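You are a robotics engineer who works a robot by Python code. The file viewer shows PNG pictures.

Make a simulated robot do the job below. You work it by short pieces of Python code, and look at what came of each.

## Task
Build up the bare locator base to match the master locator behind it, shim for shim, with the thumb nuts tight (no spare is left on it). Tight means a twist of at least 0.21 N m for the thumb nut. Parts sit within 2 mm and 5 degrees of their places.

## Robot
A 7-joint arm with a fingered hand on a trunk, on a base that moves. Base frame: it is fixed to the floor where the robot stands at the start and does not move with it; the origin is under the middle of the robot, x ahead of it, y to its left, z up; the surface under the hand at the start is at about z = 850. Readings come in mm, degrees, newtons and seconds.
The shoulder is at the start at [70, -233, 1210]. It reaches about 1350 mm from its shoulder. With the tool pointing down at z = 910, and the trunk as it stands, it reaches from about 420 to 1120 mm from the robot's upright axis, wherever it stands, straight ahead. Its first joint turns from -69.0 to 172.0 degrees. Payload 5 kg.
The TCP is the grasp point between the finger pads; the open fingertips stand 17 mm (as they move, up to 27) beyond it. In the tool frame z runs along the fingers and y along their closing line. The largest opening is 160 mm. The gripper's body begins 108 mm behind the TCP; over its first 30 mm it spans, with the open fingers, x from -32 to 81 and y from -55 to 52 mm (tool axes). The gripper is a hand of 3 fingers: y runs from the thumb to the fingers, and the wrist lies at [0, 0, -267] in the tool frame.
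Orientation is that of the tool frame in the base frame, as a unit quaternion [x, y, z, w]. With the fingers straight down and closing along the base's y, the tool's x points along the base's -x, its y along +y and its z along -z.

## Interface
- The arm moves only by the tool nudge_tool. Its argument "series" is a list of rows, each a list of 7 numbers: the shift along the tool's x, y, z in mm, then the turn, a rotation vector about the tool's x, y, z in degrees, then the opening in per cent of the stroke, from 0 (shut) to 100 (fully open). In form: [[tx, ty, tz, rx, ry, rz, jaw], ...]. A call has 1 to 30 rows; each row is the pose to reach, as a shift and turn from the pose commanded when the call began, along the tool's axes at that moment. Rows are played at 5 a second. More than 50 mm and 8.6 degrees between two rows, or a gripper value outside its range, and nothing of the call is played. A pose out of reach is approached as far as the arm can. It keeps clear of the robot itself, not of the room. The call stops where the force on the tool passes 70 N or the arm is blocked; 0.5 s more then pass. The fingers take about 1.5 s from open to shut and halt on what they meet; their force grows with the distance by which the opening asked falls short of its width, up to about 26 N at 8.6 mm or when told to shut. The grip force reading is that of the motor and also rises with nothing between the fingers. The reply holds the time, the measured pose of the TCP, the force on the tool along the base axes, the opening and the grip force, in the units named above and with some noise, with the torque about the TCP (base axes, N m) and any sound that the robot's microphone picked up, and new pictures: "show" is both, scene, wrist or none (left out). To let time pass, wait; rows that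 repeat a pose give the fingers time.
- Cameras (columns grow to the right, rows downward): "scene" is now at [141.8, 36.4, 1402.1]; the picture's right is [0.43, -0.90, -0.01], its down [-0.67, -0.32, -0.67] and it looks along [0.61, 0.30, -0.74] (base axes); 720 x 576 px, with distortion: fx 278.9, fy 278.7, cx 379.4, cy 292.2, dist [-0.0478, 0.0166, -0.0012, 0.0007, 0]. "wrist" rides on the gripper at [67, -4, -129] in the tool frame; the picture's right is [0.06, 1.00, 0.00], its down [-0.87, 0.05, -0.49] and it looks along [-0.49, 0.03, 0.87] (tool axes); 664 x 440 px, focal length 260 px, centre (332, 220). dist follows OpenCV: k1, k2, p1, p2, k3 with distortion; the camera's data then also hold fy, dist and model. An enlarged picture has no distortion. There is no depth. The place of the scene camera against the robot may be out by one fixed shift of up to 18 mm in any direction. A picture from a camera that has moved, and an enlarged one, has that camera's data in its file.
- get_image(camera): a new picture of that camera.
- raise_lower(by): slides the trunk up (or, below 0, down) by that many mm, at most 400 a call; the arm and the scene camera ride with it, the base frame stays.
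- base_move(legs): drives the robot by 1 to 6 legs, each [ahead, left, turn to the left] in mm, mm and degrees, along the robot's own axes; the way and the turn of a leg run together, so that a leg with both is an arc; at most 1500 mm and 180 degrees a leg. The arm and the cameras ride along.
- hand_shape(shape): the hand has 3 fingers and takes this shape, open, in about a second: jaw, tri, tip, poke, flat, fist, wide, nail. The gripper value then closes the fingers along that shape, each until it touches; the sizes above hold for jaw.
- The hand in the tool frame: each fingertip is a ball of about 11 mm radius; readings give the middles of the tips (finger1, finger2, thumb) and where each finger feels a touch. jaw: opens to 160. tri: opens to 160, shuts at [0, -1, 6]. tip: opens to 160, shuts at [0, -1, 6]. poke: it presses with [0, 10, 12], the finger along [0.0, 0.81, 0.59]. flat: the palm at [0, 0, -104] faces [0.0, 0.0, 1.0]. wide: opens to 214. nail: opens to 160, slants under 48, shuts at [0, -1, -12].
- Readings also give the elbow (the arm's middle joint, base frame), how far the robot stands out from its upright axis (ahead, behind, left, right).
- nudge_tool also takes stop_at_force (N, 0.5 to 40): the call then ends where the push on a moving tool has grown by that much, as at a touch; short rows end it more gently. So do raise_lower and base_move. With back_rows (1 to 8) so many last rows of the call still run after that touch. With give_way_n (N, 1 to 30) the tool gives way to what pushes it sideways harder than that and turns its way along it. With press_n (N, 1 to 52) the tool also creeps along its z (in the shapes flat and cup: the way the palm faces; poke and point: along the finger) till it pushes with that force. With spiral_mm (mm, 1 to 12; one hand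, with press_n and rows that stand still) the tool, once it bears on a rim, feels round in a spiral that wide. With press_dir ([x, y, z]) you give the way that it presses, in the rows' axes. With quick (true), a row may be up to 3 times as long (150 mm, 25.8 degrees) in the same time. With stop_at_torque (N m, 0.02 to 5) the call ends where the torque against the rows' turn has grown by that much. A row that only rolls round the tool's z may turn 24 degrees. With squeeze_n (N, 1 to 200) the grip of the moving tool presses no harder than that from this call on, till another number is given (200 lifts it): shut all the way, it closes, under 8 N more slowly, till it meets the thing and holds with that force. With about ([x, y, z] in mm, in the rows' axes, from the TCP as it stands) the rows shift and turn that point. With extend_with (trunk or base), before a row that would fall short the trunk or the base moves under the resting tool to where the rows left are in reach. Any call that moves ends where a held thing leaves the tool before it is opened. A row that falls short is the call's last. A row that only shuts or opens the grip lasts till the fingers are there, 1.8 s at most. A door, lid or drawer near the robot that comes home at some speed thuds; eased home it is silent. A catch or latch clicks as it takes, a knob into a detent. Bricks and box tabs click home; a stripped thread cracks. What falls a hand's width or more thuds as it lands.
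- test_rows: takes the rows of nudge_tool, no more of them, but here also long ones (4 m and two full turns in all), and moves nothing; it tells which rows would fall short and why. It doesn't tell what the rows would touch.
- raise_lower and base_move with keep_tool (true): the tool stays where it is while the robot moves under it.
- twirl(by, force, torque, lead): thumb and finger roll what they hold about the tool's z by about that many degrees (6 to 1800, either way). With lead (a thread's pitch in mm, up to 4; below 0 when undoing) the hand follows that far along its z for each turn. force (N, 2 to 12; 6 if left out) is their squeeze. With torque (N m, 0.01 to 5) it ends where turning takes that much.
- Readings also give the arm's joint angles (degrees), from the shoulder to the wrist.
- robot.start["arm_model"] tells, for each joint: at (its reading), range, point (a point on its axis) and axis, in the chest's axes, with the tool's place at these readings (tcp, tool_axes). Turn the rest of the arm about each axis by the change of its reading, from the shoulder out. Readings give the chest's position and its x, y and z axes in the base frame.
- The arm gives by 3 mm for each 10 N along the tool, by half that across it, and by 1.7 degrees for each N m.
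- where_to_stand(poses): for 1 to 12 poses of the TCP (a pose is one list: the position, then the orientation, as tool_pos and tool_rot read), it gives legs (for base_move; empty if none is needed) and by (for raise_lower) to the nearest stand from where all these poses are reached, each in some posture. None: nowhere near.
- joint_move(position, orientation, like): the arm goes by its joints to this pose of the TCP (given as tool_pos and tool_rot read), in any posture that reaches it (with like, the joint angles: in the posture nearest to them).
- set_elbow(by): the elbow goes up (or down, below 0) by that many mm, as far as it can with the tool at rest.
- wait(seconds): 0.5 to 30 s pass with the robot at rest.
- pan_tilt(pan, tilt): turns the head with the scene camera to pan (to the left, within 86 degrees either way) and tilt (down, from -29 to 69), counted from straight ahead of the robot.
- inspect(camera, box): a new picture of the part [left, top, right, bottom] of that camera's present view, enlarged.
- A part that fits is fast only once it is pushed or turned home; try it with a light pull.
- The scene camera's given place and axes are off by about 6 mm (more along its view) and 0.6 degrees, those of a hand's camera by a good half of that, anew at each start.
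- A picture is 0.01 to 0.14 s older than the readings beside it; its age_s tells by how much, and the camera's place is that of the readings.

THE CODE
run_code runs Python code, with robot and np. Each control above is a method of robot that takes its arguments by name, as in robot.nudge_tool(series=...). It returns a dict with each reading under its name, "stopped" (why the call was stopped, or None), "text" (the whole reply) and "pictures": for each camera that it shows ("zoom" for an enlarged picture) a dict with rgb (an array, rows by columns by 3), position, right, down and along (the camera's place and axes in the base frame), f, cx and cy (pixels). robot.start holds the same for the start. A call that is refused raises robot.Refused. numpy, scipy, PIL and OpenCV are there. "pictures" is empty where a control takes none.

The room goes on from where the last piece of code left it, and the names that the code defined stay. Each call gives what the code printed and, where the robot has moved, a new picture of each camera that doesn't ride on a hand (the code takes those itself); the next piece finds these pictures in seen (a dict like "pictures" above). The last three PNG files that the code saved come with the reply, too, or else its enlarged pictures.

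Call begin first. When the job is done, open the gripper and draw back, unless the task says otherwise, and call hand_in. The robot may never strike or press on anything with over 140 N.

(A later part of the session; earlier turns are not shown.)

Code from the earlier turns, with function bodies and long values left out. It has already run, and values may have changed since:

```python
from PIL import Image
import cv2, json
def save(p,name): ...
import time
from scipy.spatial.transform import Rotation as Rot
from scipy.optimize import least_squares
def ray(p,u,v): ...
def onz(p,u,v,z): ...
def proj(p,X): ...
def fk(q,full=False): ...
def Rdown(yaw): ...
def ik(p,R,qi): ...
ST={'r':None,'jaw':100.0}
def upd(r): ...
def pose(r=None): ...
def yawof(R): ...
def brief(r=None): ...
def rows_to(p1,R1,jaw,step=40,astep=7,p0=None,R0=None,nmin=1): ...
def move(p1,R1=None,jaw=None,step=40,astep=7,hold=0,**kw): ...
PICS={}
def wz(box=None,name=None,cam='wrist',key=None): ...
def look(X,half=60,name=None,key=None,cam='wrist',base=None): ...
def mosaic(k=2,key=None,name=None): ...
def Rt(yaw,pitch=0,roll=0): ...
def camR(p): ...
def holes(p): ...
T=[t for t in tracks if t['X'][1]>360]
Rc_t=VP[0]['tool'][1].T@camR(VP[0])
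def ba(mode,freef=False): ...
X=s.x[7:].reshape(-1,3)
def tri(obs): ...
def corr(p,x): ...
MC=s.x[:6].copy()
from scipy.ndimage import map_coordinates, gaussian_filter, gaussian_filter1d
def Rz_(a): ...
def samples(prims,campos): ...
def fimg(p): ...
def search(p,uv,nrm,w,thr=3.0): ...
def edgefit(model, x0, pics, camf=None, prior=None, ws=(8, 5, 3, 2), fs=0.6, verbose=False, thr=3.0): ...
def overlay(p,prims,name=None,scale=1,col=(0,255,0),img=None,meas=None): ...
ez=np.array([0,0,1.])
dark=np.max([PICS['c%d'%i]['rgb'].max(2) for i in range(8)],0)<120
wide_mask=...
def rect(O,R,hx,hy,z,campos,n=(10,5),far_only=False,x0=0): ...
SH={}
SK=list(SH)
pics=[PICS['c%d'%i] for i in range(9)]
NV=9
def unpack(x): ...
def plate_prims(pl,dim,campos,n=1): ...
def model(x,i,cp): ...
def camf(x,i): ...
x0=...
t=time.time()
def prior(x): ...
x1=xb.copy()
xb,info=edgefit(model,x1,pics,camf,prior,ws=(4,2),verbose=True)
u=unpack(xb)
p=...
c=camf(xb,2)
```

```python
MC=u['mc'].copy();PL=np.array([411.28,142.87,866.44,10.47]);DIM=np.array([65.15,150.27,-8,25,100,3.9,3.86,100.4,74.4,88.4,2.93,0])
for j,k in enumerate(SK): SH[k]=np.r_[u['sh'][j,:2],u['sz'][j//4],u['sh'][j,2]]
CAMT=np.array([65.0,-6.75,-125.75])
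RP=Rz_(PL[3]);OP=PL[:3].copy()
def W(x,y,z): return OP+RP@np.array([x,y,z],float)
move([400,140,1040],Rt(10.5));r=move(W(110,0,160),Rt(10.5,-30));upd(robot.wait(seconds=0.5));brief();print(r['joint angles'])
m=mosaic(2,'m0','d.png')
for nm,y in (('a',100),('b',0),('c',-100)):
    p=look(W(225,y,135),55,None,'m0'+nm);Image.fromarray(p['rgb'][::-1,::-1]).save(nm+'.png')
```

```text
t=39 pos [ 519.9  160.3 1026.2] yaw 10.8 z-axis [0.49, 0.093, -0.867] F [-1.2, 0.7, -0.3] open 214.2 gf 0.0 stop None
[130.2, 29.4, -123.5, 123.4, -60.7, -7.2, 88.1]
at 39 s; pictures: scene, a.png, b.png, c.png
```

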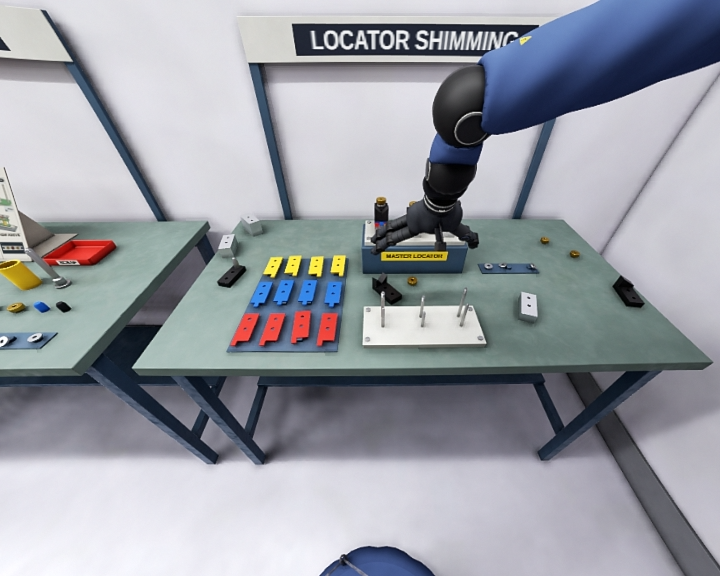

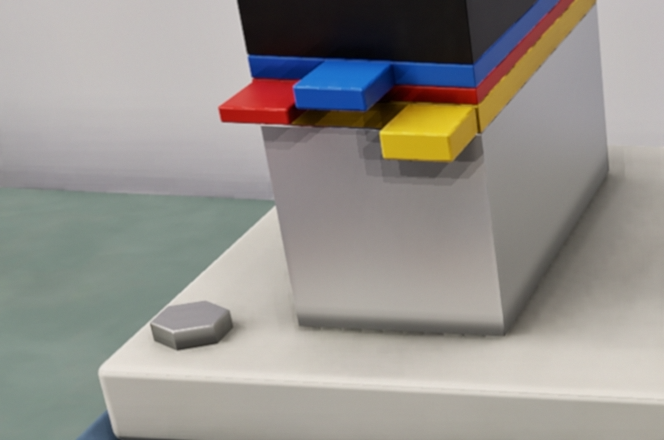

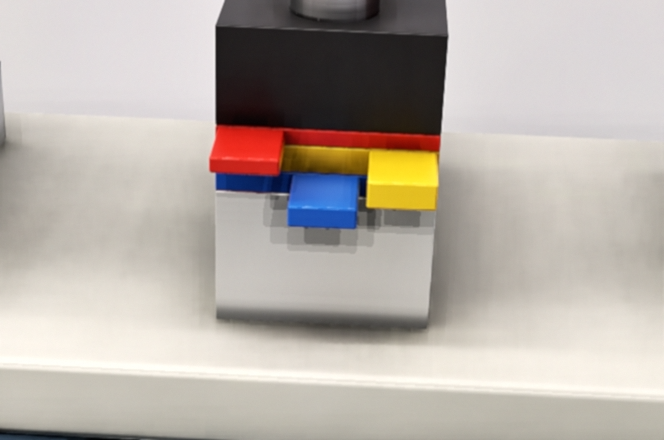

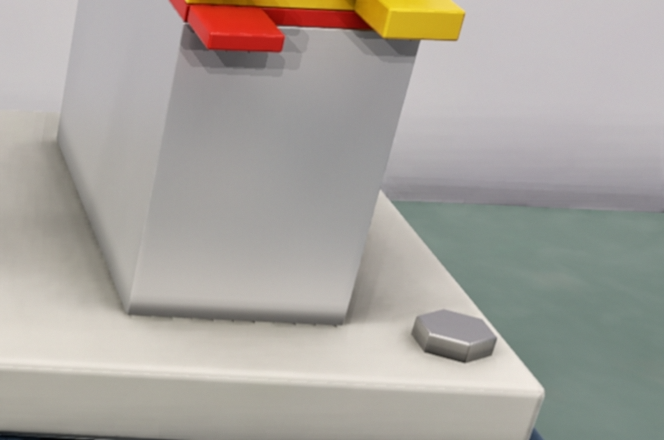

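```python
Image.fromarray(PICS['m0']['rgb'][::-1,::-1]).save('a.png')
r=move(W(110,0,215),Rt(10.5,-42));upd(robot.wait(seconds=0.5));brief()
m=mosaic(2,'m1');Image.fromarray(m['rgb'][::-1,::-1]).save('b.png')
```

```text
t=40 pos [ 520.3  164.5 1081.1] yaw 10.3 z-axis [0.658, 0.119, -0.743] F [-0.4, 0.0, -0.3] open 214.2 gf 0.0 stop None
at 40 s; pictures: scene, a.png, b.png
```

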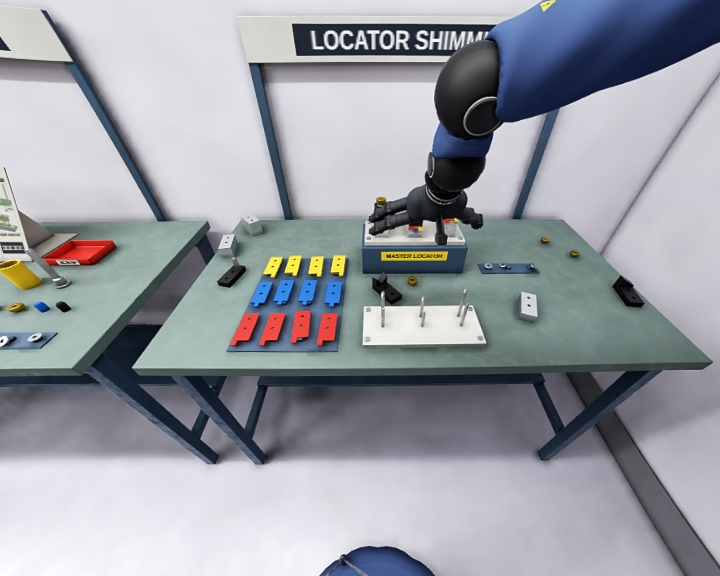

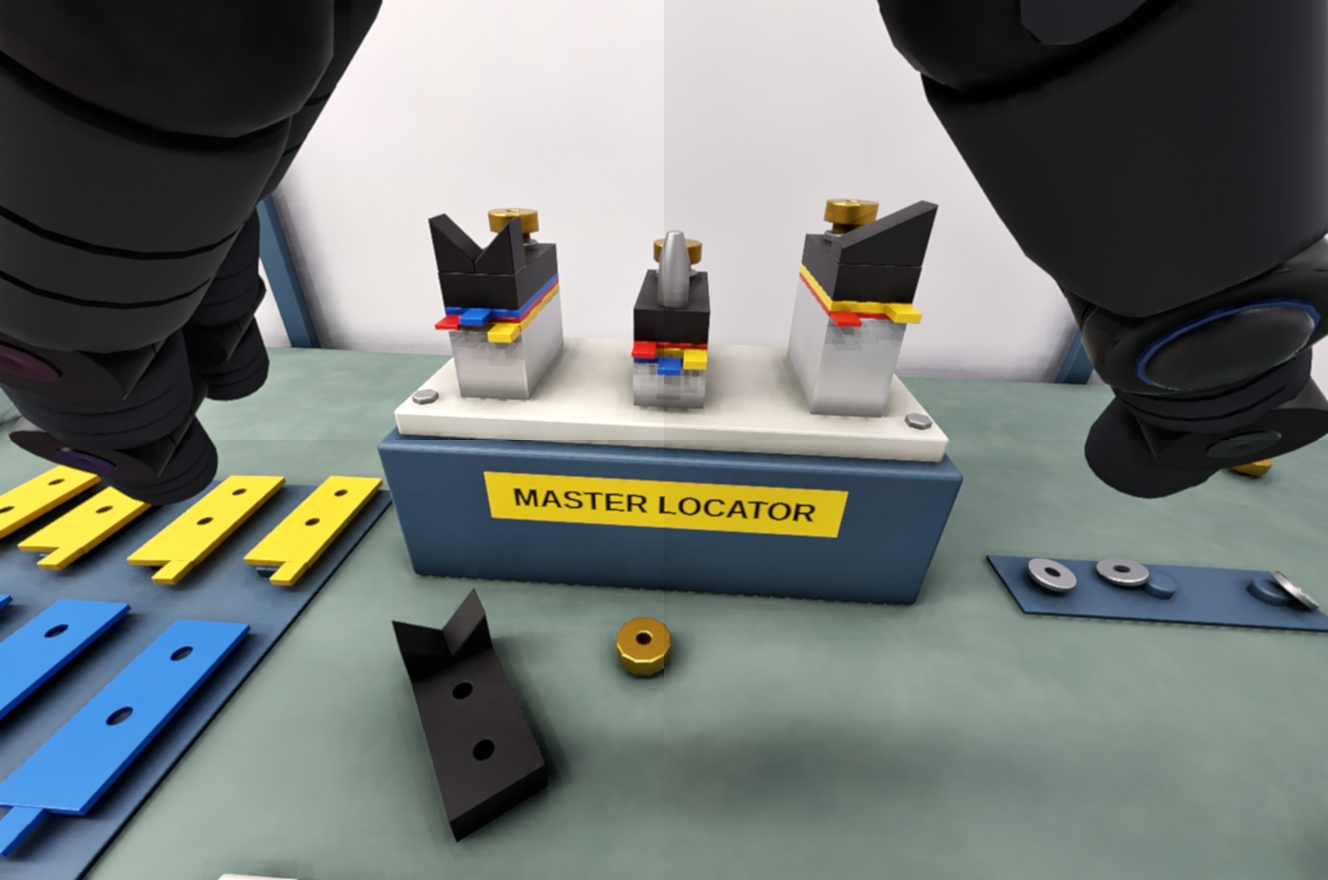

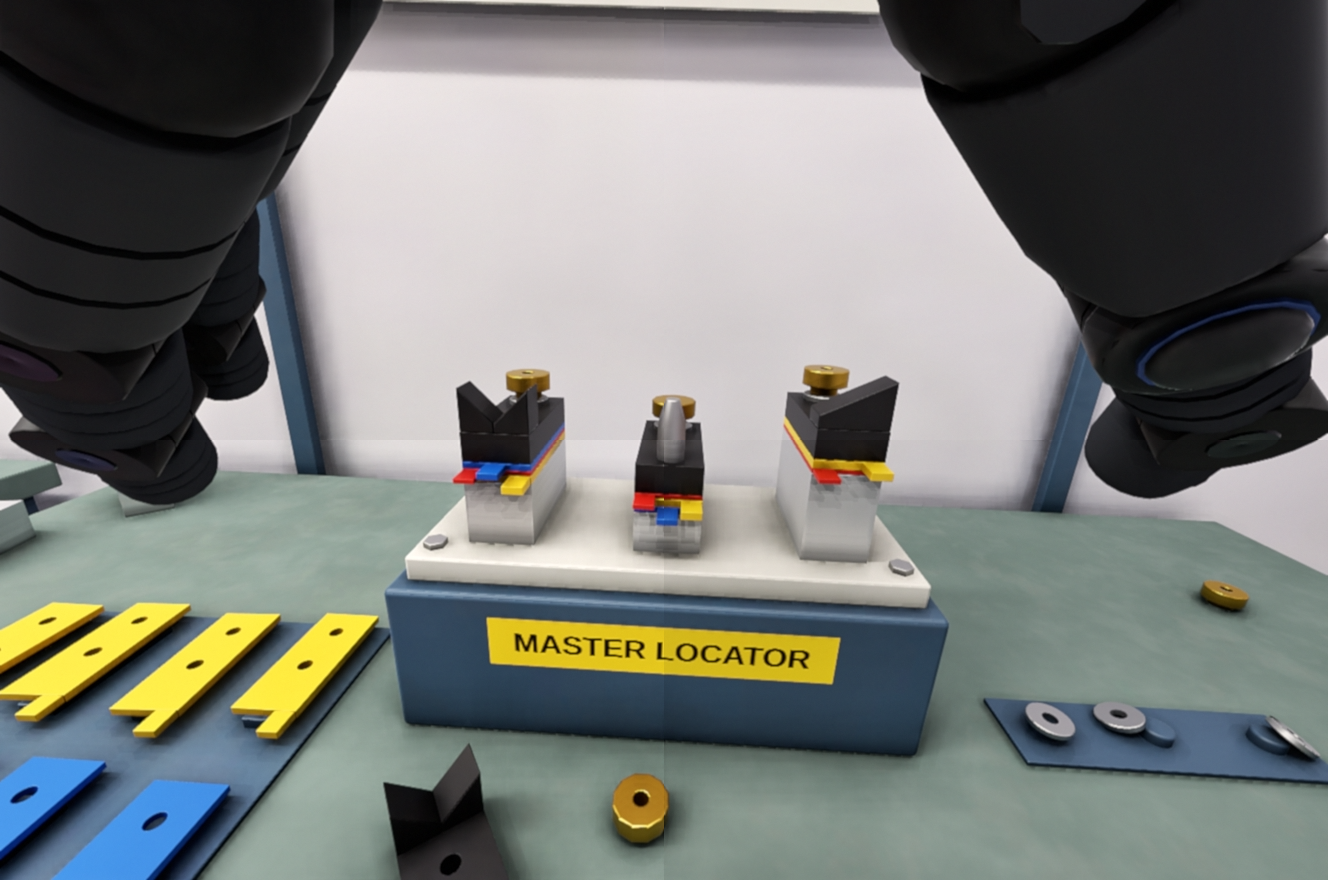

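```python
def fl(u,v): return (1328-u,880-v)
A,B=corr(PICS['m0'],MC),corr(PICS['m1'],MC)
def L(X): return RP.T@(np.array(X)-OP)
for n,a,b in (('plFL',(396,409),(406,557)),('plFR',(949,438),(931,586)),('nutL',(513,210),(528,372)),('nutR',(851,201),(826,368)),('boxFRb',(915,603),(917,753)),('boxFLb',(415,573),(406,723)),('rampTop',(937,205),(898,379)),('veeTop',(429,217),(457,384)),('risR_FLb',(811,413),(799,558)),('risL_FRb',(527,398),(531,544)),('nut1',(644,637),(640,799))):
    X_,e=tri([(A,)+fl(*a),(B,)+fl(*b)]);print(n,L(X_),round(e,2))
def onx(p,u,v,xl):
    o,d=ray(p,u,v);o=L(o);d=RP.T@d;return o+d*(xl-o[0])/d[0]
for k,pts in (('m0a',[(502,334),(482,134),(478,105),(476,88),(474,66)]),('m0b',[(217,320),(216,191),(216,173),(216,125),(217,26),(447,37),(428,327)]),('m0c',[(130,314),(186,23),(345,324),(418,41)])):
    p=corr(PICS[k],MC)
    for u_,v_ in pts: print(k,onx(p,664-u_,440-v_,225))
```

```text
plFL [234.27 147.74 101.59] 0.03
plFR [ 242.42 -154.64   95.79] 0.42
nutL [332.39 101.72 191.78] 0.52
nutR [ 338.79 -104.26  202.55] 0.74
boxFRb [ 257.08 -179.85  -46.99] 0.4
boxFLb [217.42 152.42  -4.25] 0.43
rampTop [ 287.86 -133.68  206.78] 0.24
veeTop [274.77 127.52 194.5 ] 0.87
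risR_FLb [270.61 -85.33  92.82] 0.02
risL_FRb [258.47  82.43  99.95] 0.12
nut1 [172.56   5.88   5.51] 0.05
m0a [225.    70.59 115.79]
m0a [225.    69.97 150.96]
m0a [225.    70.06 155.66]
m0a [225.    70.06 158.38]
m0a [225.    69.96 161.85]
m0b [225.    16.42 115.02]
m0b [225.    16.49 138.31]
m0b [225.    16.48 141.39]
m0b [225.    16.44 149.43]
m0b [225.    16.22 165.22]
m0b [225.   -18.81 165.  ]
m0b [225.   -19.14 115.61]
m0c [225.   -72.95 115.32]
m0c [225.   -72.96 164.83]
m0c [ 225.   -108.35  115.38]
m0c [ 225.   -107.75  163.57]
at 40 s; pictures: none, as the robot has not moved
```

```python
r=move(W(-20,-200,190),Rt(10.5));brief()
FT={}
ims=[]
for shp in ('jaw','tip','nail','tri'):
    upd(robot.hand_shape(shape=shp));FT[shp]=[]
    for j in (60,45,37,31,25,20,15,10):
        r=upd(robot.nudge_tool(series=[[0,0,0,0,0,0,j]]*2));FT[shp].append((j,r['opening'],r['fingertips']))
        print(shp,j,r['opening'],r['fingertips'],r['gripper_force'])
        if j==25:
            s0=wz(cam='scene');u_,v_=proj(s0,pose()[0]+[0,0,60]);z=wz([u_-60,v_-60,u_+60,v_+60],cam='scene');w_=wz()
            ims.append(np.hstack([cv2.resize(z['rgb'],(550,440)),w_['rgb']]))
Image.fromarray(np.vstack(ims[:2])).save('a.png');Image.fromarray(np.vstack(ims[2:])).save('b.png')
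upd(robot.hand_shape(shape='jaw'));ST['jaw']=100
```

```text
t=42 pos [ 430.   -57.1 1057.3] yaw 10.9 z-axis [0.003, 0.01, -1.0] F [-0.1, -1.4, -0.1] open 214.2 gf 0.0 stop None
jaw 60 95.0 [[14.5, 58.0, 7.1], [-15.4, 58.7, 6.8], [-0.1, -60.0, 4.5]] 0.1
jaw 45 71.8 [[15.4, 45.6, 5.9], [-15.7, 45.1, 7.0], [0.2, -47.9, 4.8]] 0.1
jaw 37 54.0 [[14.9, 37.1, 5.5], [-15.0, 36.7, 6.5], [0.3, -37.2, 4.9]] 0.1
jaw 31 49.9 [[15.3, 34.9, 5.6], [-15.1, 35.1, 5.5], [0.1, -36.0, 3.9]] 0.0
jaw 25 39.2 [[15.1, 29.8, 6.7], [-15.5, 29.1, 5.4], [0.3, -31.1, 4.3]] 0.0
jaw 20 31.6 [[15.4, 25.8, 5.6], [-15.6, 25.2, 5.8], [-0.1, -28.4, 5.0]] 0.2
jaw 15 24.1 [[15.0, 22.2, 5.9], [-15.4, 21.2, 6.3], [-0.1, -23.1, 4.2]] 0.0
jaw 10 15.6 [[15.3, 17.4, 6.1], [-15.2, 18.8, 5.7], [0.1, -18.8, 4.7]] 0.0
tip 60 96.6 [[14.7, 57.5, 7.4], [-14.5, 58.0, 7.1], [-0.1, -61.1, 4.7]] 0.0
tip 45 71.5 [[15.6, 46.3, 5.3], [-14.9, 45.6, 5.9], [-0.1, -47.4, 4.8]] 0.1
tip 37 54.7 [[15.5, 36.6, 5.8], [-14.7, 36.9, 6.0], [0.0, -36.9, 4.2]] 0.1
tip 31 49.3 [[15.4, 35.9, 6.9], [-15.1, 35.3, 7.3], [0.3, -35.7, 3.6]] 0.0
tip 25 38.6 [[14.5, 29.5, 6.1], [-15.2, 30.4, 5.7], [-0.2, -32.3, 4.8]] 0.1
tip 20 32.1 [[15.9, 26.6, 6.3], [-14.8, 26.3, 5.9], [0.1, -26.9, 3.7]] 0.1
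tip 15 24.3 [[15.3, 21.8, 5.7], [-15.0, 21.6, 6.1], [-0.3, -23.5, 4.5]] 0.0
tip 10 14.3 [[15.1, 13.9, 4.7], [-15.2, 13.9, 4.1], [0.2, -12.9, 3.0]] 0.0
nail 60 96.4 [[15.0, 58.1, 7.0], [-14.6, 58.1, 7.5], [-0.3, -59.8, 4.9]] 0.0
nail 45 71.9 [[15.2, 46.4, 6.9], [-15.0, 45.7, 5.6], [-0.6, -47.9, 5.1]] 0.1
nail 37 58.5 [[14.7, 39.7, -3.3], [-14.6, 41.0, -2.7], [-0.3, -41.2, -5.1]] 0.1
nail 31 49.4 [[15.2, 35.3, -9.9], [-15.0, 34.8, -10.3], [0.1, -36.2, -11.8]] 0.1
nail 25 37.5 [[14.7, 30.5, -11.4], [-14.7, 29.9, -10.6], [-0.8, -31.3, -12.6]] 0.1
nail 20 32.1 [[15.4, 26.4, -12.1], [-15.4, 26.4, -11.7], [-0.1, -28.0, -14.5]] 0.1
nail 15 22.2 [[14.9, 22.0, -11.8], [-14.8, 20.9, -11.9], [-0.3, -21.7, -13.6]] 0.1
nail 10 15.4 [[15.0, 17.4, -11.9], [-14.8, 18.1, -12.4], [0.0, -19.6, -12.6]] 0.1
tri 60 96.0 [[14.9, 57.2, 6.9], [-15.6, 58.0, 6.7], [0.1, -59.8, 5.4]] 0.0
tri 45 70.7 [[15.2, 45.8, 6.7], [-15.4, 45.8, 6.9], [-0.4, -47.1, 4.8]] 0.0
tri 37 57.5 [[14.7, 39.4, 7.2], [-15.2, 39.7, 6.1], [-0.3, -40.4, 4.6]] 0.0
tri 31 48.8 [[15.2, 35.8, 7.2], [-14.6, 35.6, 7.2], [0.4, -36.1, 4.9]] 0.1
tri 25 40.4 [[14.3, 30.1, 6.1], [-15.1, 30.0, 5.8], [0.4, -32.4, 4.4]] 0.1
tri 20 32.7 [[15.8, 26.5, 6.5], [-14.6, 25.9, 6.1], [0.2, -26.3, 3.3]] 0.0
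tri 15 23.1 [[15.0, 20.0, 4.6], [-15.7, 19.7, 4.5], [-0.7, -17.9, 3.2]] 0.0
tri 10 16.5 [[15.2, 18.7, 5.6], [-15.2, 18.7, 5.9], [0.2, -18.8, 5.2]] 0.1
at 87 s; pictures: scene, a.png, b.png
```

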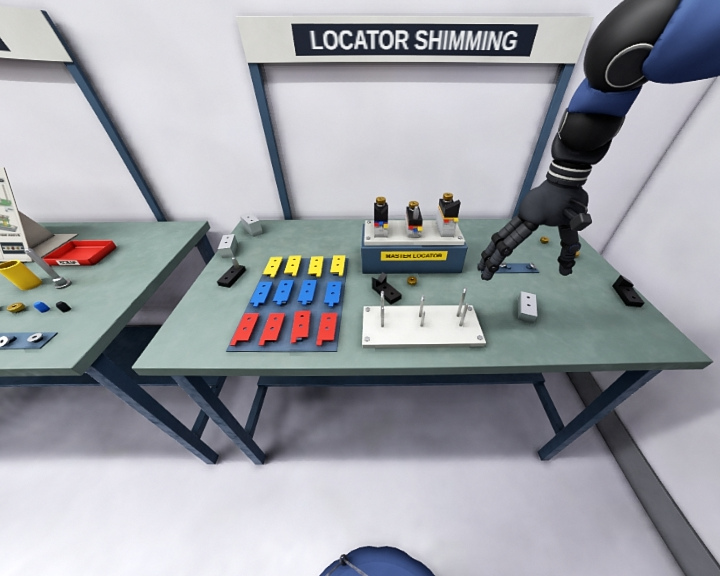

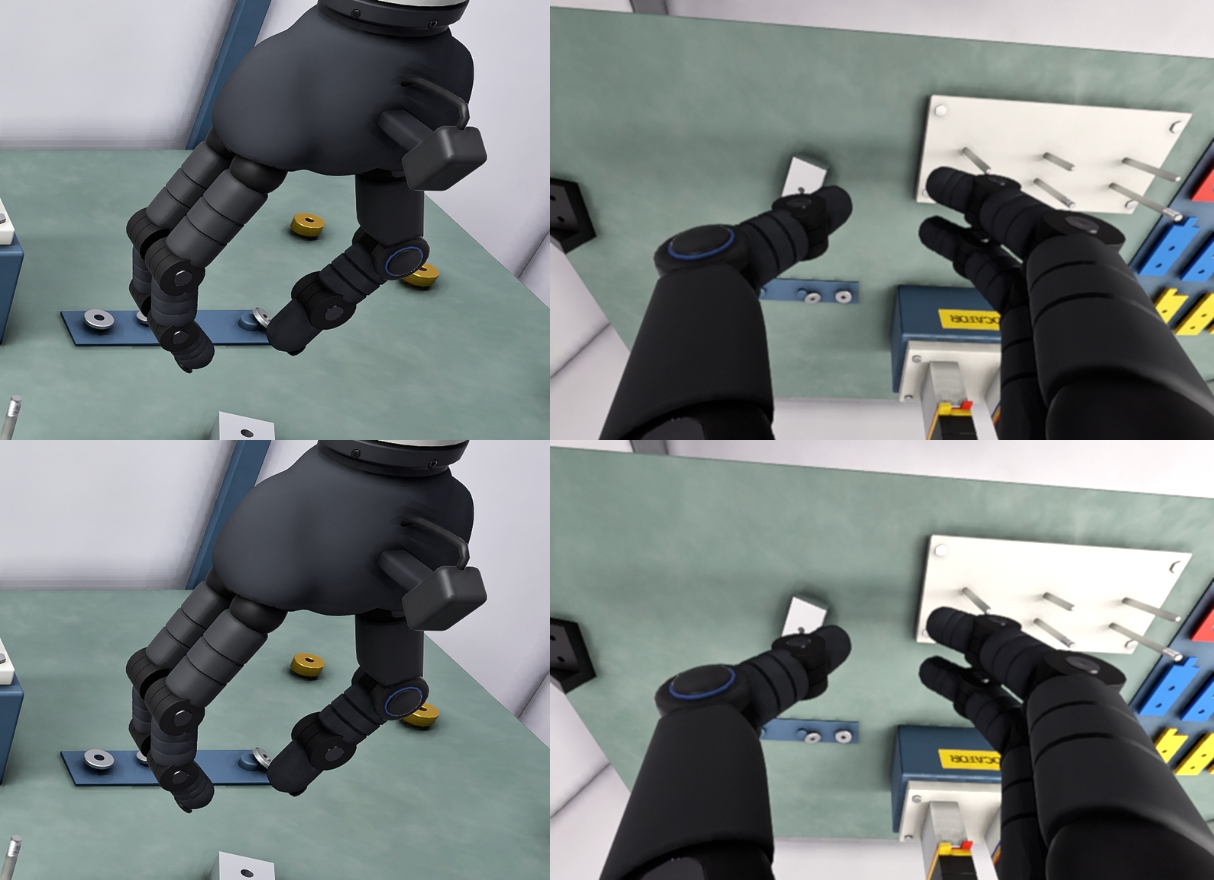

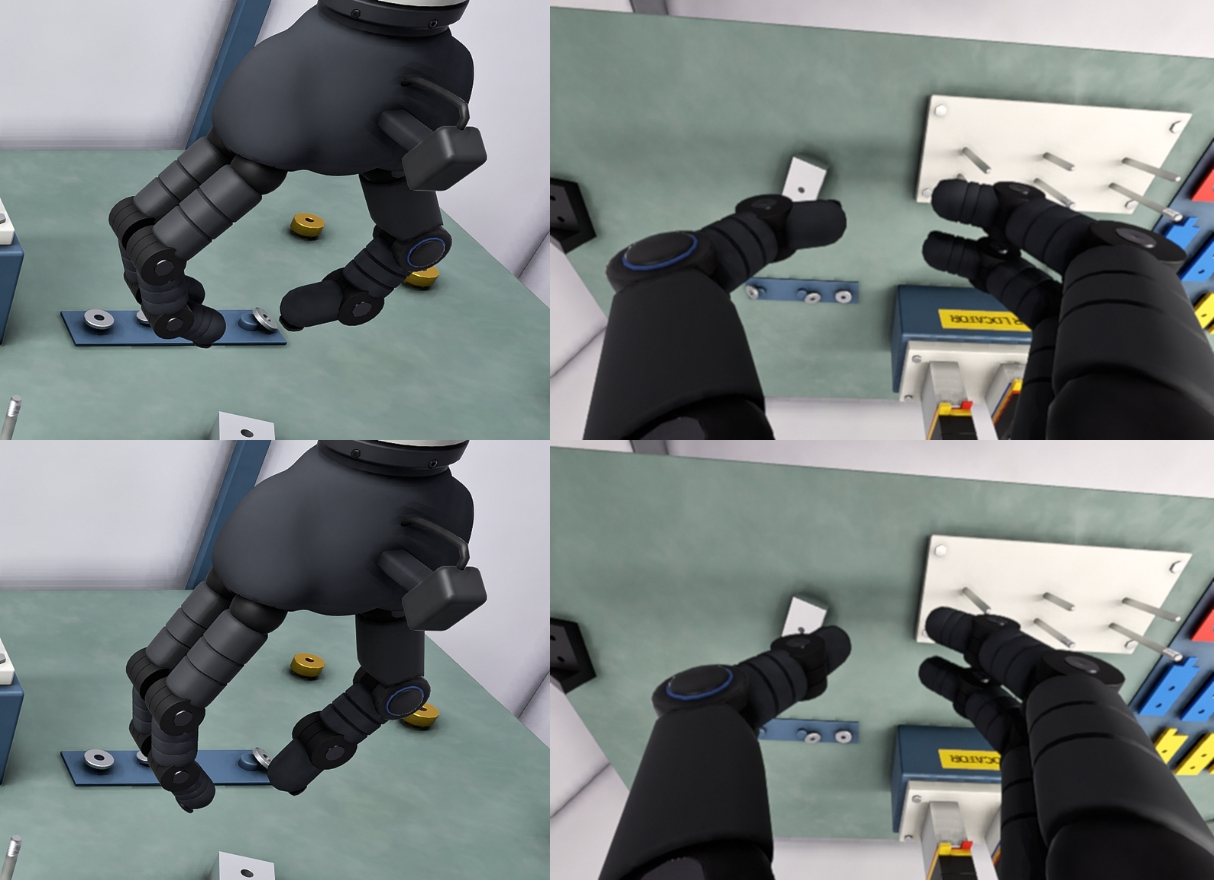

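```python
def ortho(p,O,ex,ey,xr,yr,res=0.25,grid=None):
    xs=np.arange(xr[0],xr[1],res)+res/2;ys=np.arange(yr[0],yr[1],res)+res/2
    G=O+xs[None,:,None]*ex+ys[:,None,None]*ey;uv=proj(p,G).astype(np.float32)-.5
    im=cv2.remap(p['rgb'],uv[...,0],uv[...,1],cv2.INTER_CUBIC)
    if grid:
        o=im.copy()
        for g in np.arange(np.ceil(xr[0]/grid)*grid,xr[1],grid):
            c=int((g-xr[0])/res);cv2.line(o,(c,0),(c,im.shape[0]),(255,0,255),1);cv2.putText(im,'%g'%g,(c+2,12),0,.4,(255,0,0),1,cv2.LINE_AA);cv2.putText(o,'%g'%g,(c+2,12),0,.4,(255,0,0),1,cv2.LINE_AA)
        for g in np.arange(np.ceil(yr[0]/grid)*grid,yr[1],grid):
            c=int((g-yr[0])/res);cv2.line(o,(0,c),(im.shape[1],c),(255,0,255),1);cv2.putText(im,'%g'%g,(2,c-2),0,.4,(255,0,0),1,cv2.LINE_AA);cv2.putText(o,'%g'%g,(2,c-2),0,.4,(255,0,0),1,cv2.LINE_AA)
        im=cv2.addWeighted(im,.65,o,.35,0)
    return im
r=move(W(-20,0,330),Rt(10.5,15),jaw=25,hold=2);brief();print(r['joint angles'])
upd(robot.pan_tilt(pan=-8,tilt=20))
ims=[]
for shp,j in (('jaw',25),('jaw',35),('nail',20),('tip',20)):
    if shp!=ST['r']['shape']: upd(robot.hand_shape(shape=shp))
    r=upd(robot.nudge_tool(series=[[0,0,0,0,0,0,j]]*2));ST['jaw']=j
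    P,R=pose();s0=wz(cam='scene');u_,v_=proj(s0,P+[0,0,50]);z=wz([u_-75,v_-60,u_+75,v_+60],cam='scene')
    im=ortho(z,P+R@[8,0,0],-R[:,1],R[:,2],(-120,120),(-140,40),0.4,20)
    for t in r['fingertips']: cv2.circle(im,(int((-t[1]+120)/.4),int((t[2]+140)/.4)),int(11/.4),(0,255,0),1)
    ims.append(im)
print(R.T@(z['position']-P))
Image.fromarray(np.vstack([np.hstack(ims[:2]),np.hstack(ims[2:])])).save('a.png')
upd(robot.hand_shape(shape='jaw'));ST['jaw']=100
upd(robot.pan_tilt(pan=0,tilt=42));
```

```text
t=90 pos [ 393.   139.  1195.7] yaw 10.1 z-axis [-0.25, -0.05, -0.967] F [0.4, -0.6, 0.5] open 39.9 gf 0.0 stop None
[144.3, 22.4, -126.8, 106.1, -72.2, 57.8, 70.8]
[ 508.18   93.75 -133.24]
at 102 s; pictures: scene, a.png
```

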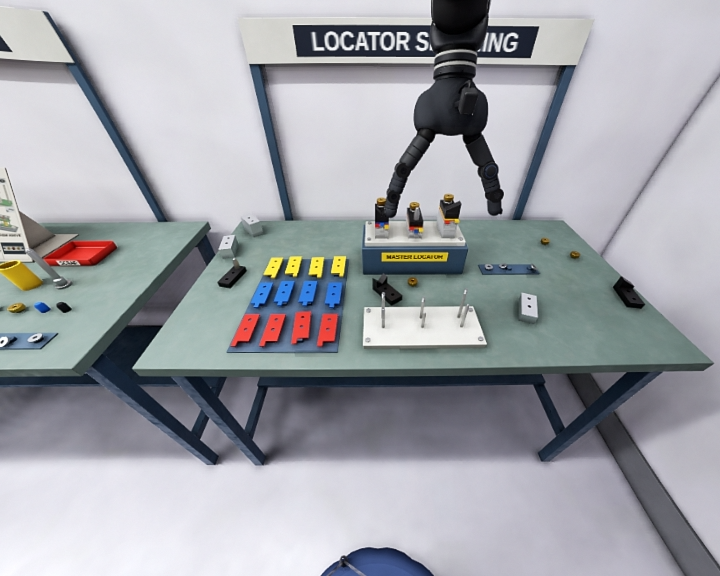

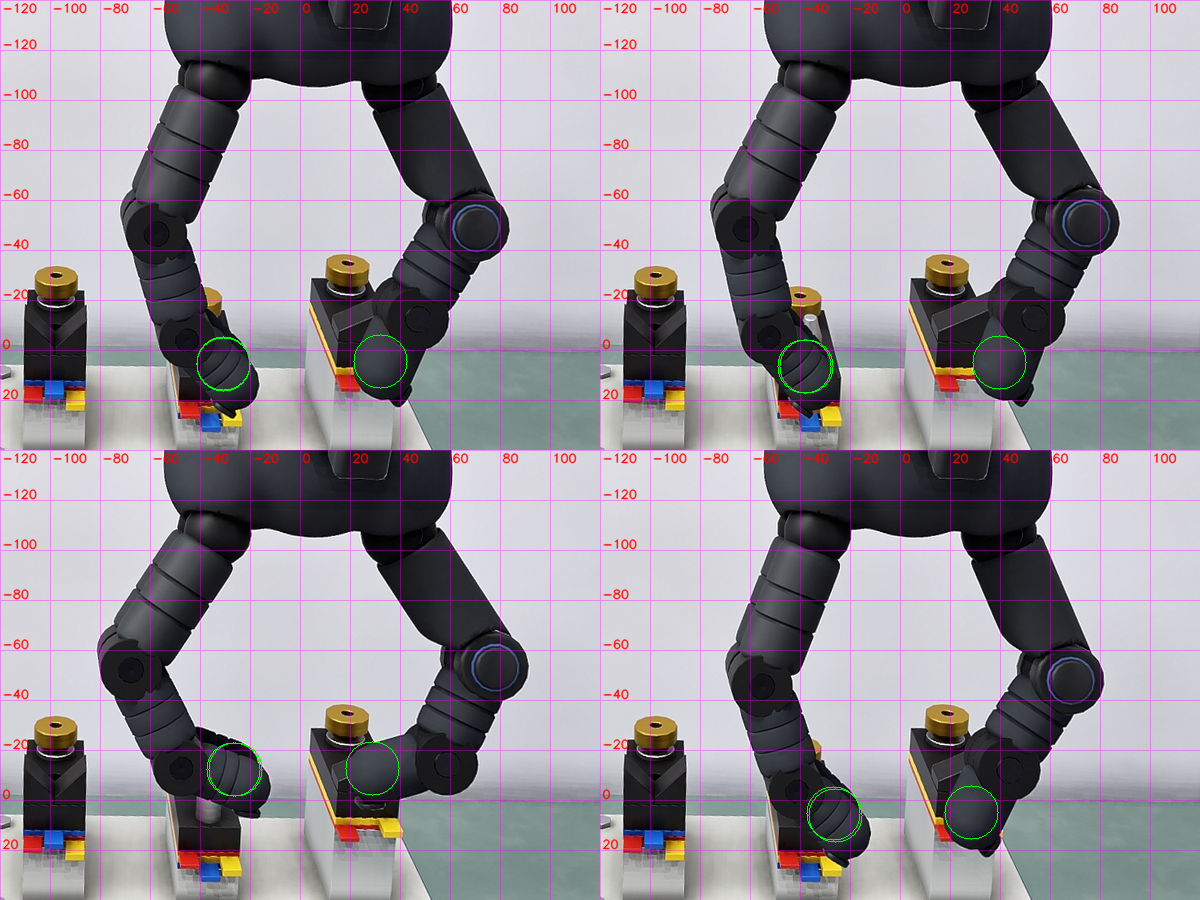

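```python
Rs=[pics[i]['tool'][1].T@camR(camf(xb,i)) for i in range(9)]
RCT=Rot.from_matrix(Rs).mean().as_matrix()
def vtool(c):
    R=camR(c)@RCT.T;return c['position']-R@CAMT,R
def hidden(P,cp,boxes):
    h=np.zeros(len(P),bool)
    for O,R,lo,hi in boxes:
        a=(cp-O)@R;d=(P-O)@R-a;d=np.where(abs(d)<1e-9,1e-9,d)
        t1=(np.array(lo)-a)/d;t2=(np.array(hi)-a)/d
        tn=np.minimum(t1,t2).max(1);tf=np.maximum(t1,t2).min(1)
        h|=(tn<tf)&(tn<1)&(tf>0)
    return h
def edgefit(model,x0,pics,camf=None,prior=None,ws=(8,5,3,2),fs=0.6,verbose=False,thr=3.0,occ=None):
    x=np.array(x0,float);camf=camf or (lambda x,i:pics[i])
    for w in ws:
        meas=[]
        for i,p in enumerate(pics):
            c=camf(x,i);P,Tn,ID=samples(model(x,i,c['position']),c['position'])
            uv=proj(c,P);t=proj(c,P+.1*Tn)-uv;t/=np.linalg.norm(t,axis=1)[:,None]+1e-12;nrm=np.stack([-t[:,1],t[:,0]],1)
            off,ok=search(p,uv,nrm,w,thr);ok&=((P-c['position'])@c['along']>20)
            if occ: ok&=~hidden(P,c['position'],occ(x,i))
            meas.append((uv+nrm*off[:,None],nrm,ok,ID))
        def res(x,split=False):
            out=[]
            for i,(m,nrm,ok,ID) in enumerate(meas):
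                c=camf(x,i);P,_,_=samples(model(x,i,c['position']),c['position'])
                out.append(((proj(c,P)-m)*nrm).sum(1)[ok])
            return out if split else np.concatenate(out)
        def full(dx):
            e=res(x+dx);k=max(fs,w/5);e=np.sign(e)*k*np.sqrt(np.log1p((e/k)**2))
            return np.r_[e,prior(x+dx) if prior else [],dx*0.01]
        def jac(dx):
            f0=full(dx);return np.stack([(full(dx+1e-3*np.eye(len(dx))[j])-f0)/1e-3 for j in range(len(dx))],1)
        sol=least_squares(full,np.zeros(len(x)),jac=jac,max_nfev=12);x=x+sol.x
    e=res(x,True);J=sol.jac
    info=dict(meas=meas,e=e,sd=0.3*np.sqrt(np.diag(np.linalg.inv(J.T@J))),med=[round(float(np.median(abs(a))),2) if len(a) else None for a in e],n=[len(a) for a in e])
    if verbose: print('edge med px',info['med'],'n',info['n'])
    return x,info
def showfit(p,info,i=0,img=None,scale=1):
    im=p['rgb'].copy() if img is None else img
    if scale!=1 and img is None: im=cv2.resize(im,None,fx=scale,fy=scale,interpolation=cv2.INTER_CUBIC)
    m,nrm,ok,ID=info['meas'][i]
    for (u_,v_),e in zip(m[ok]*scale,info['e'][i]):
        cv2.circle(im,(int((u_-.5)*16),int((v_-.5)*16)),22,(0,255,0) if abs(e)<.8 else (255,0,255),-1,cv2.LINE_AA,4)
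    return im
def darkmask(p,thr=70,d=7):
    m=(cv2.GaussianBlur(p['rgb'],(5,5),0).max(2)<thr).astype(np.uint8)
    m=cv2.morphologyEx(m,cv2.MORPH_OPEN,np.ones((15,15),np.uint8))
    n,lab,st,_=cv2.connectedComponentsWithStats(m)
    keep=np.isin(lab,[k for k in range(1,n) if st[k,4]>20000]).astype(np.uint8)
    keep=cv2.morphologyEx(keep,cv2.MORPH_CLOSE,np.ones((25,25),np.uint8))
    return cv2.dilate(keep,np.ones((2*d+1,2*d+1),np.uint8))>0
def snap(key=None,k=2,mask=True):
    c=corr(mosaic(k),MC)
    if mask: c['mask']=darkmask(c)
    if key: PICS[key]=c
    ST['pic']=c
    return c
HR=4.5
def part_prims(O,R,h,hx=45,hy=20,hr=None,bottom=True,xd=-8,xs=25):
    # O: middle of the top face
    hr=hr or HR
    pr=rect(O,R,hx,hy,0,None,(18,10))
    for x_ in (xd,xs): pr.append(('circ',O+R@[x_,0,0],R[:,2],hr,16,180))
    if bottom:
        pr+=rect(O,R,hx,hy,-h,None,(12,8))
        if h>10:
            for a,b in ((-1,-1),(1,-1),(1,1),(-1,1)): pr.append(('seg',O+R@[a*hx,b*hy,0],O+R@[a*hx,b*hy,-h],6))
    return pr
def part_box(O,R,h,m=-0.3,hx=45,hy=20): return (O,R,[-hx-m,-hy-m,-h-m],[hx+m,hy+m,m])
r=move([500,-146,990],Rt(10),jaw=100);brief();c=snap('rA0');save(c,'a.png')
```

```text
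t=105 pos [ 500.1 -149.2  989.5] yaw 10.3 z-axis [-0.01, 0.001, -1.0] F [0.3, 0.2, 0.8] open 159.3 gf 0.1 stop None
at 105 s; pictures: scene, a.png
```

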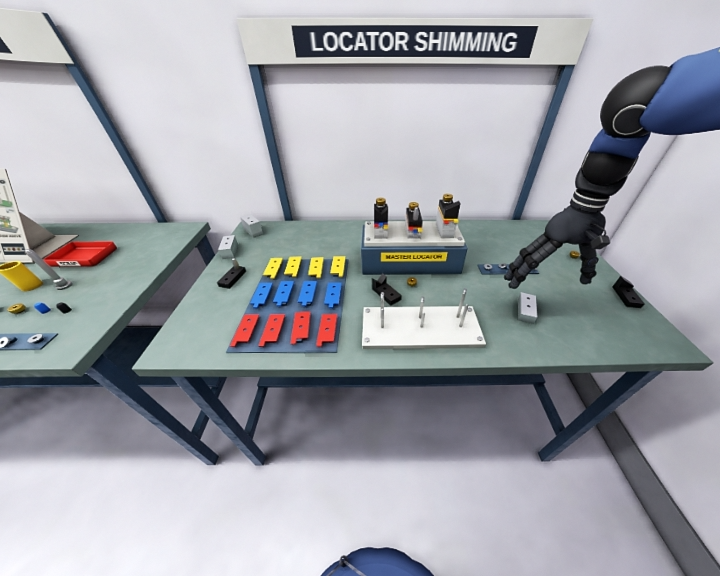

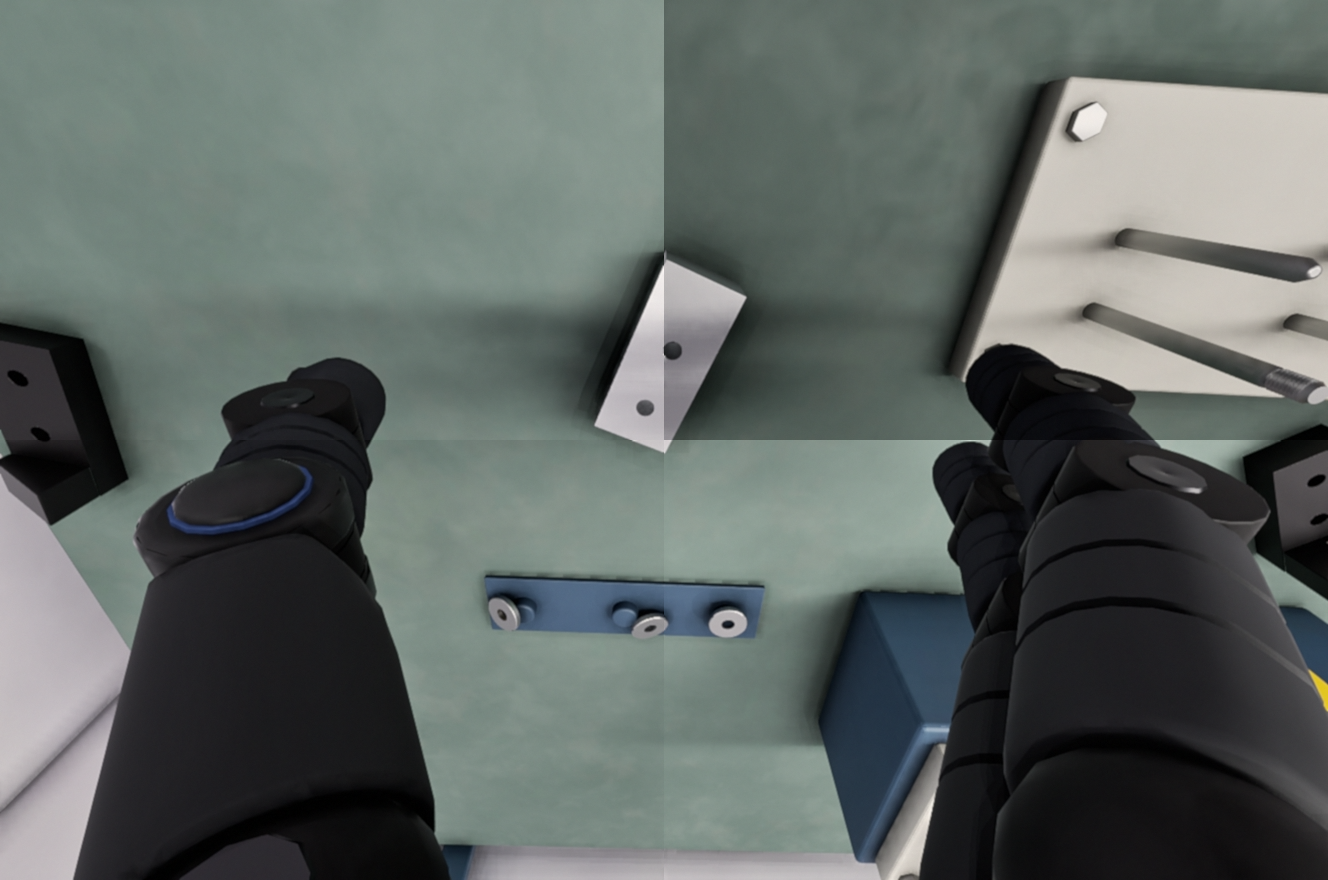

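```python
def mosaic(k=2,key=None,name=None):
    Wd,H=664//k,440//k;full=wz()['rgb']
    img=np.zeros((440*k,664*k,3),np.uint8)
    for j in range(k):
        for i in range(k):
            p=wz([i*Wd,j*H,(i+1)*Wd,(j+1)*H]);t=p['rgb']
            a=cv2.GaussianBlur(cv2.resize(t,(Wd,H),interpolation=cv2.INTER_AREA),(7,7),0)[::3,::3].reshape(-1,3)/255.;b=cv2.GaussianBlur(full[j*H:(j+1)*H,i*Wd:(i+1)*Wd],(7,7),0)[::3,::3].reshape(-1,3)/255.
            o=np.empty_like(t);g=np.arange(256)/255.
            for ch in range(3):
                Aa=np.stack([a[:,ch],a[:,ch]**2*(1-a[:,ch]),a[:,ch]*(1-a[:,ch])],1)
                co=np.linalg.solve(Aa.T@Aa+np.diag([1,1,1])*.3,Aa.T@(b[:,ch]-a[:,ch]))
                o[...,ch]=np.clip((g+co[0]*g+co[1]*g*g*(1-g)+co[2]*g*(1-g))*255,0,255).astype(np.uint8)[t[...,ch]]
            img[j*440:(j+1)*440,i*664:(i+1)*664]=o
            if i==0 and j==0: m=dict(p)
    m['rgb']=img
    if key: PICS[key]=m
    if name: save(m,name)
    return m
def init_from_corners(c,pts,z0=880,hx=45,hy=20):
    # pts: front-right, rear-right, rear-left, front-left corner of the top face (None allowed); further: dowel hole, stud hole
    M=np.array([[-hx,-hy,0],[hx,-hy,0],[hx,hy,0],[-hx,hy,0],[-8,0,0],[25,0,0]])[:len(pts)]
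    k=[i for i,q in enumerate(pts) if q is not None];uv=np.array([pts[i] for i in k],float);M=M[k]
    Q=np.array([onz(c,a,b,z0) for a,b in uv]);best=None
    for y0 in (0,90,180,270):
        s_=least_squares(lambda x:(proj(c,x[:3]+M@Rz_(x[3]).T)-uv).ravel(),np.r_[Q.mean(0),y0])
        if best is None or s_.cost<best.cost: best=s_
    return best.x,np.sqrt(2*best.cost/len(uv))
c=snap('rA0')
x_,e=init_from_corners(c,[(667,258),(595,425),(665,452),(746,297)]);print(x_,e)
def mdl(x,i,cp): return part_prims(x[:3],Rz_(x[3]),26,x[4],x[5],x[6],False,x[7],x[8])
xa,info=edgefit(mdl,np.r_[x_,45,20,4.5,-8,25],[c],prior=lambda x:[(x[8]-x[7]-33)*3,(x[4]-45)*3],ws=(4,2),verbose=True);print(xa,info['sd'])
Image.fromarray(showfit(c,info)).save('a.png')
```

```text
[ 524.73 -144.42  876.89  -10.75] 0.6674031772342583
edge med px [0.06] n [88]
[ 524.39 -144.61  878.96  -10.73   45.01   20.23    4.31   -8.09   24.9 ] [0.18 0.05 0.47 0.05 0.09 0.05 0.03 0.06 0.07]
at 105 s; pictures: a.png
```

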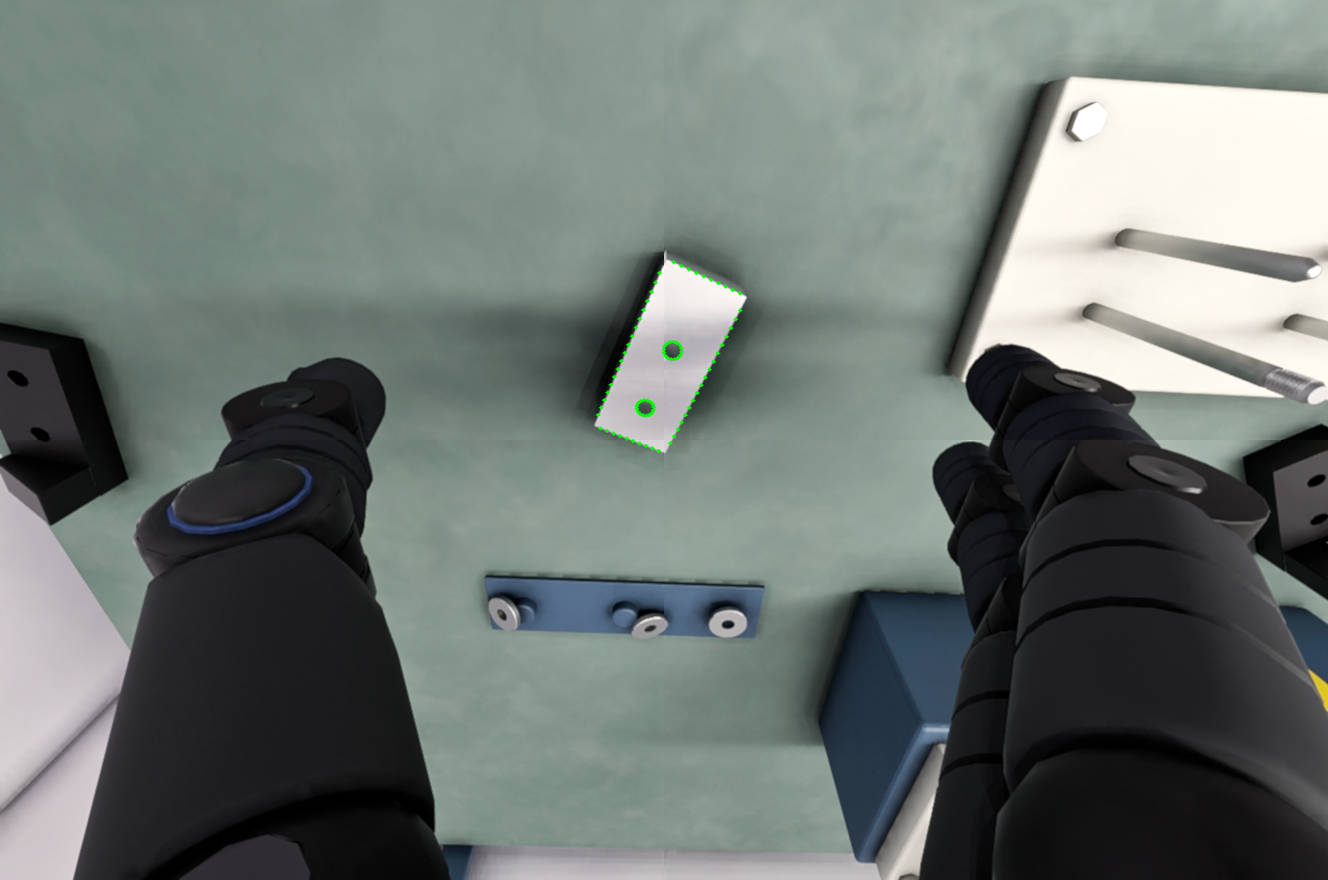

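```python
GAM=1.0
def fimg(p):
    if p.get('fg')!=GAM:
        p['fimg']=[gaussian_filter((p['rgb'][...,c].astype(np.float32)/255)**GAM*255,0.7) for c in range(3)];p['fg']=GAM
    return p['fimg']
r=move([524.4,-144.6,915],Rt(-10.7),jaw=50);brief();c2=snap('rA1')
for GAM in (0.5,1.0,1.6,2.2):
  for cc in (c,c2):
    xx,info=edgefit(mdl,xa,[cc],prior=lambda x:[(x[8]-x[7]-33)*3,(x[4]-x[5]-25)*10],ws=(14,6,3,2));print(GAM,xx,info['med'],info['n'])
GAM=1.0
Image.fromarray(showfit(c2,info)).save('a.png')
```

```text
t=107 pos [ 524.  -143.   915.3] yaw -11.0 z-axis [0.008, 0.001, -1.0] F [-0.3, 0.6, 1.3] open 99.8 gf 0.1 stop None
0.5 [ 525.01 -144.46  877.3   -10.73   45.35   20.36    4.33   -8.11   25.01] [0.05] [88]
0.5 [ 526.54 -143.58  876.98  -10.59   45.24   20.26    4.5    -8.18   25.  ] [0.1] [88]
1.0 [ 524.83 -144.48  877.77  -10.72   45.21   20.22    4.38   -8.08   25.  ] [0.05] [88]
1.0 [ 526.48 -143.56  877.04  -10.61   45.17   20.19    4.53   -8.14   25.03] [0.11] [88]
1.6 [ 524.68 -144.5   878.15  -10.71   45.08   20.08    4.44   -8.05   24.99] [0.04] [88]
1.6 [ 526.36 -143.52  877.28  -10.62   45.05   20.06    4.55   -8.11   25.02] [0.08] [88]
2.2 [ 524.6  -144.51  878.36  -10.71   44.99   19.99    4.49   -8.03   25.  ] [0.04] [88]
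2.2 [ 526.32 -143.51  877.34  -10.63   44.99   20.01    4.58   -8.09   25.02] [0.08] [88]
at 107 s; pictures: scene, a.png
```

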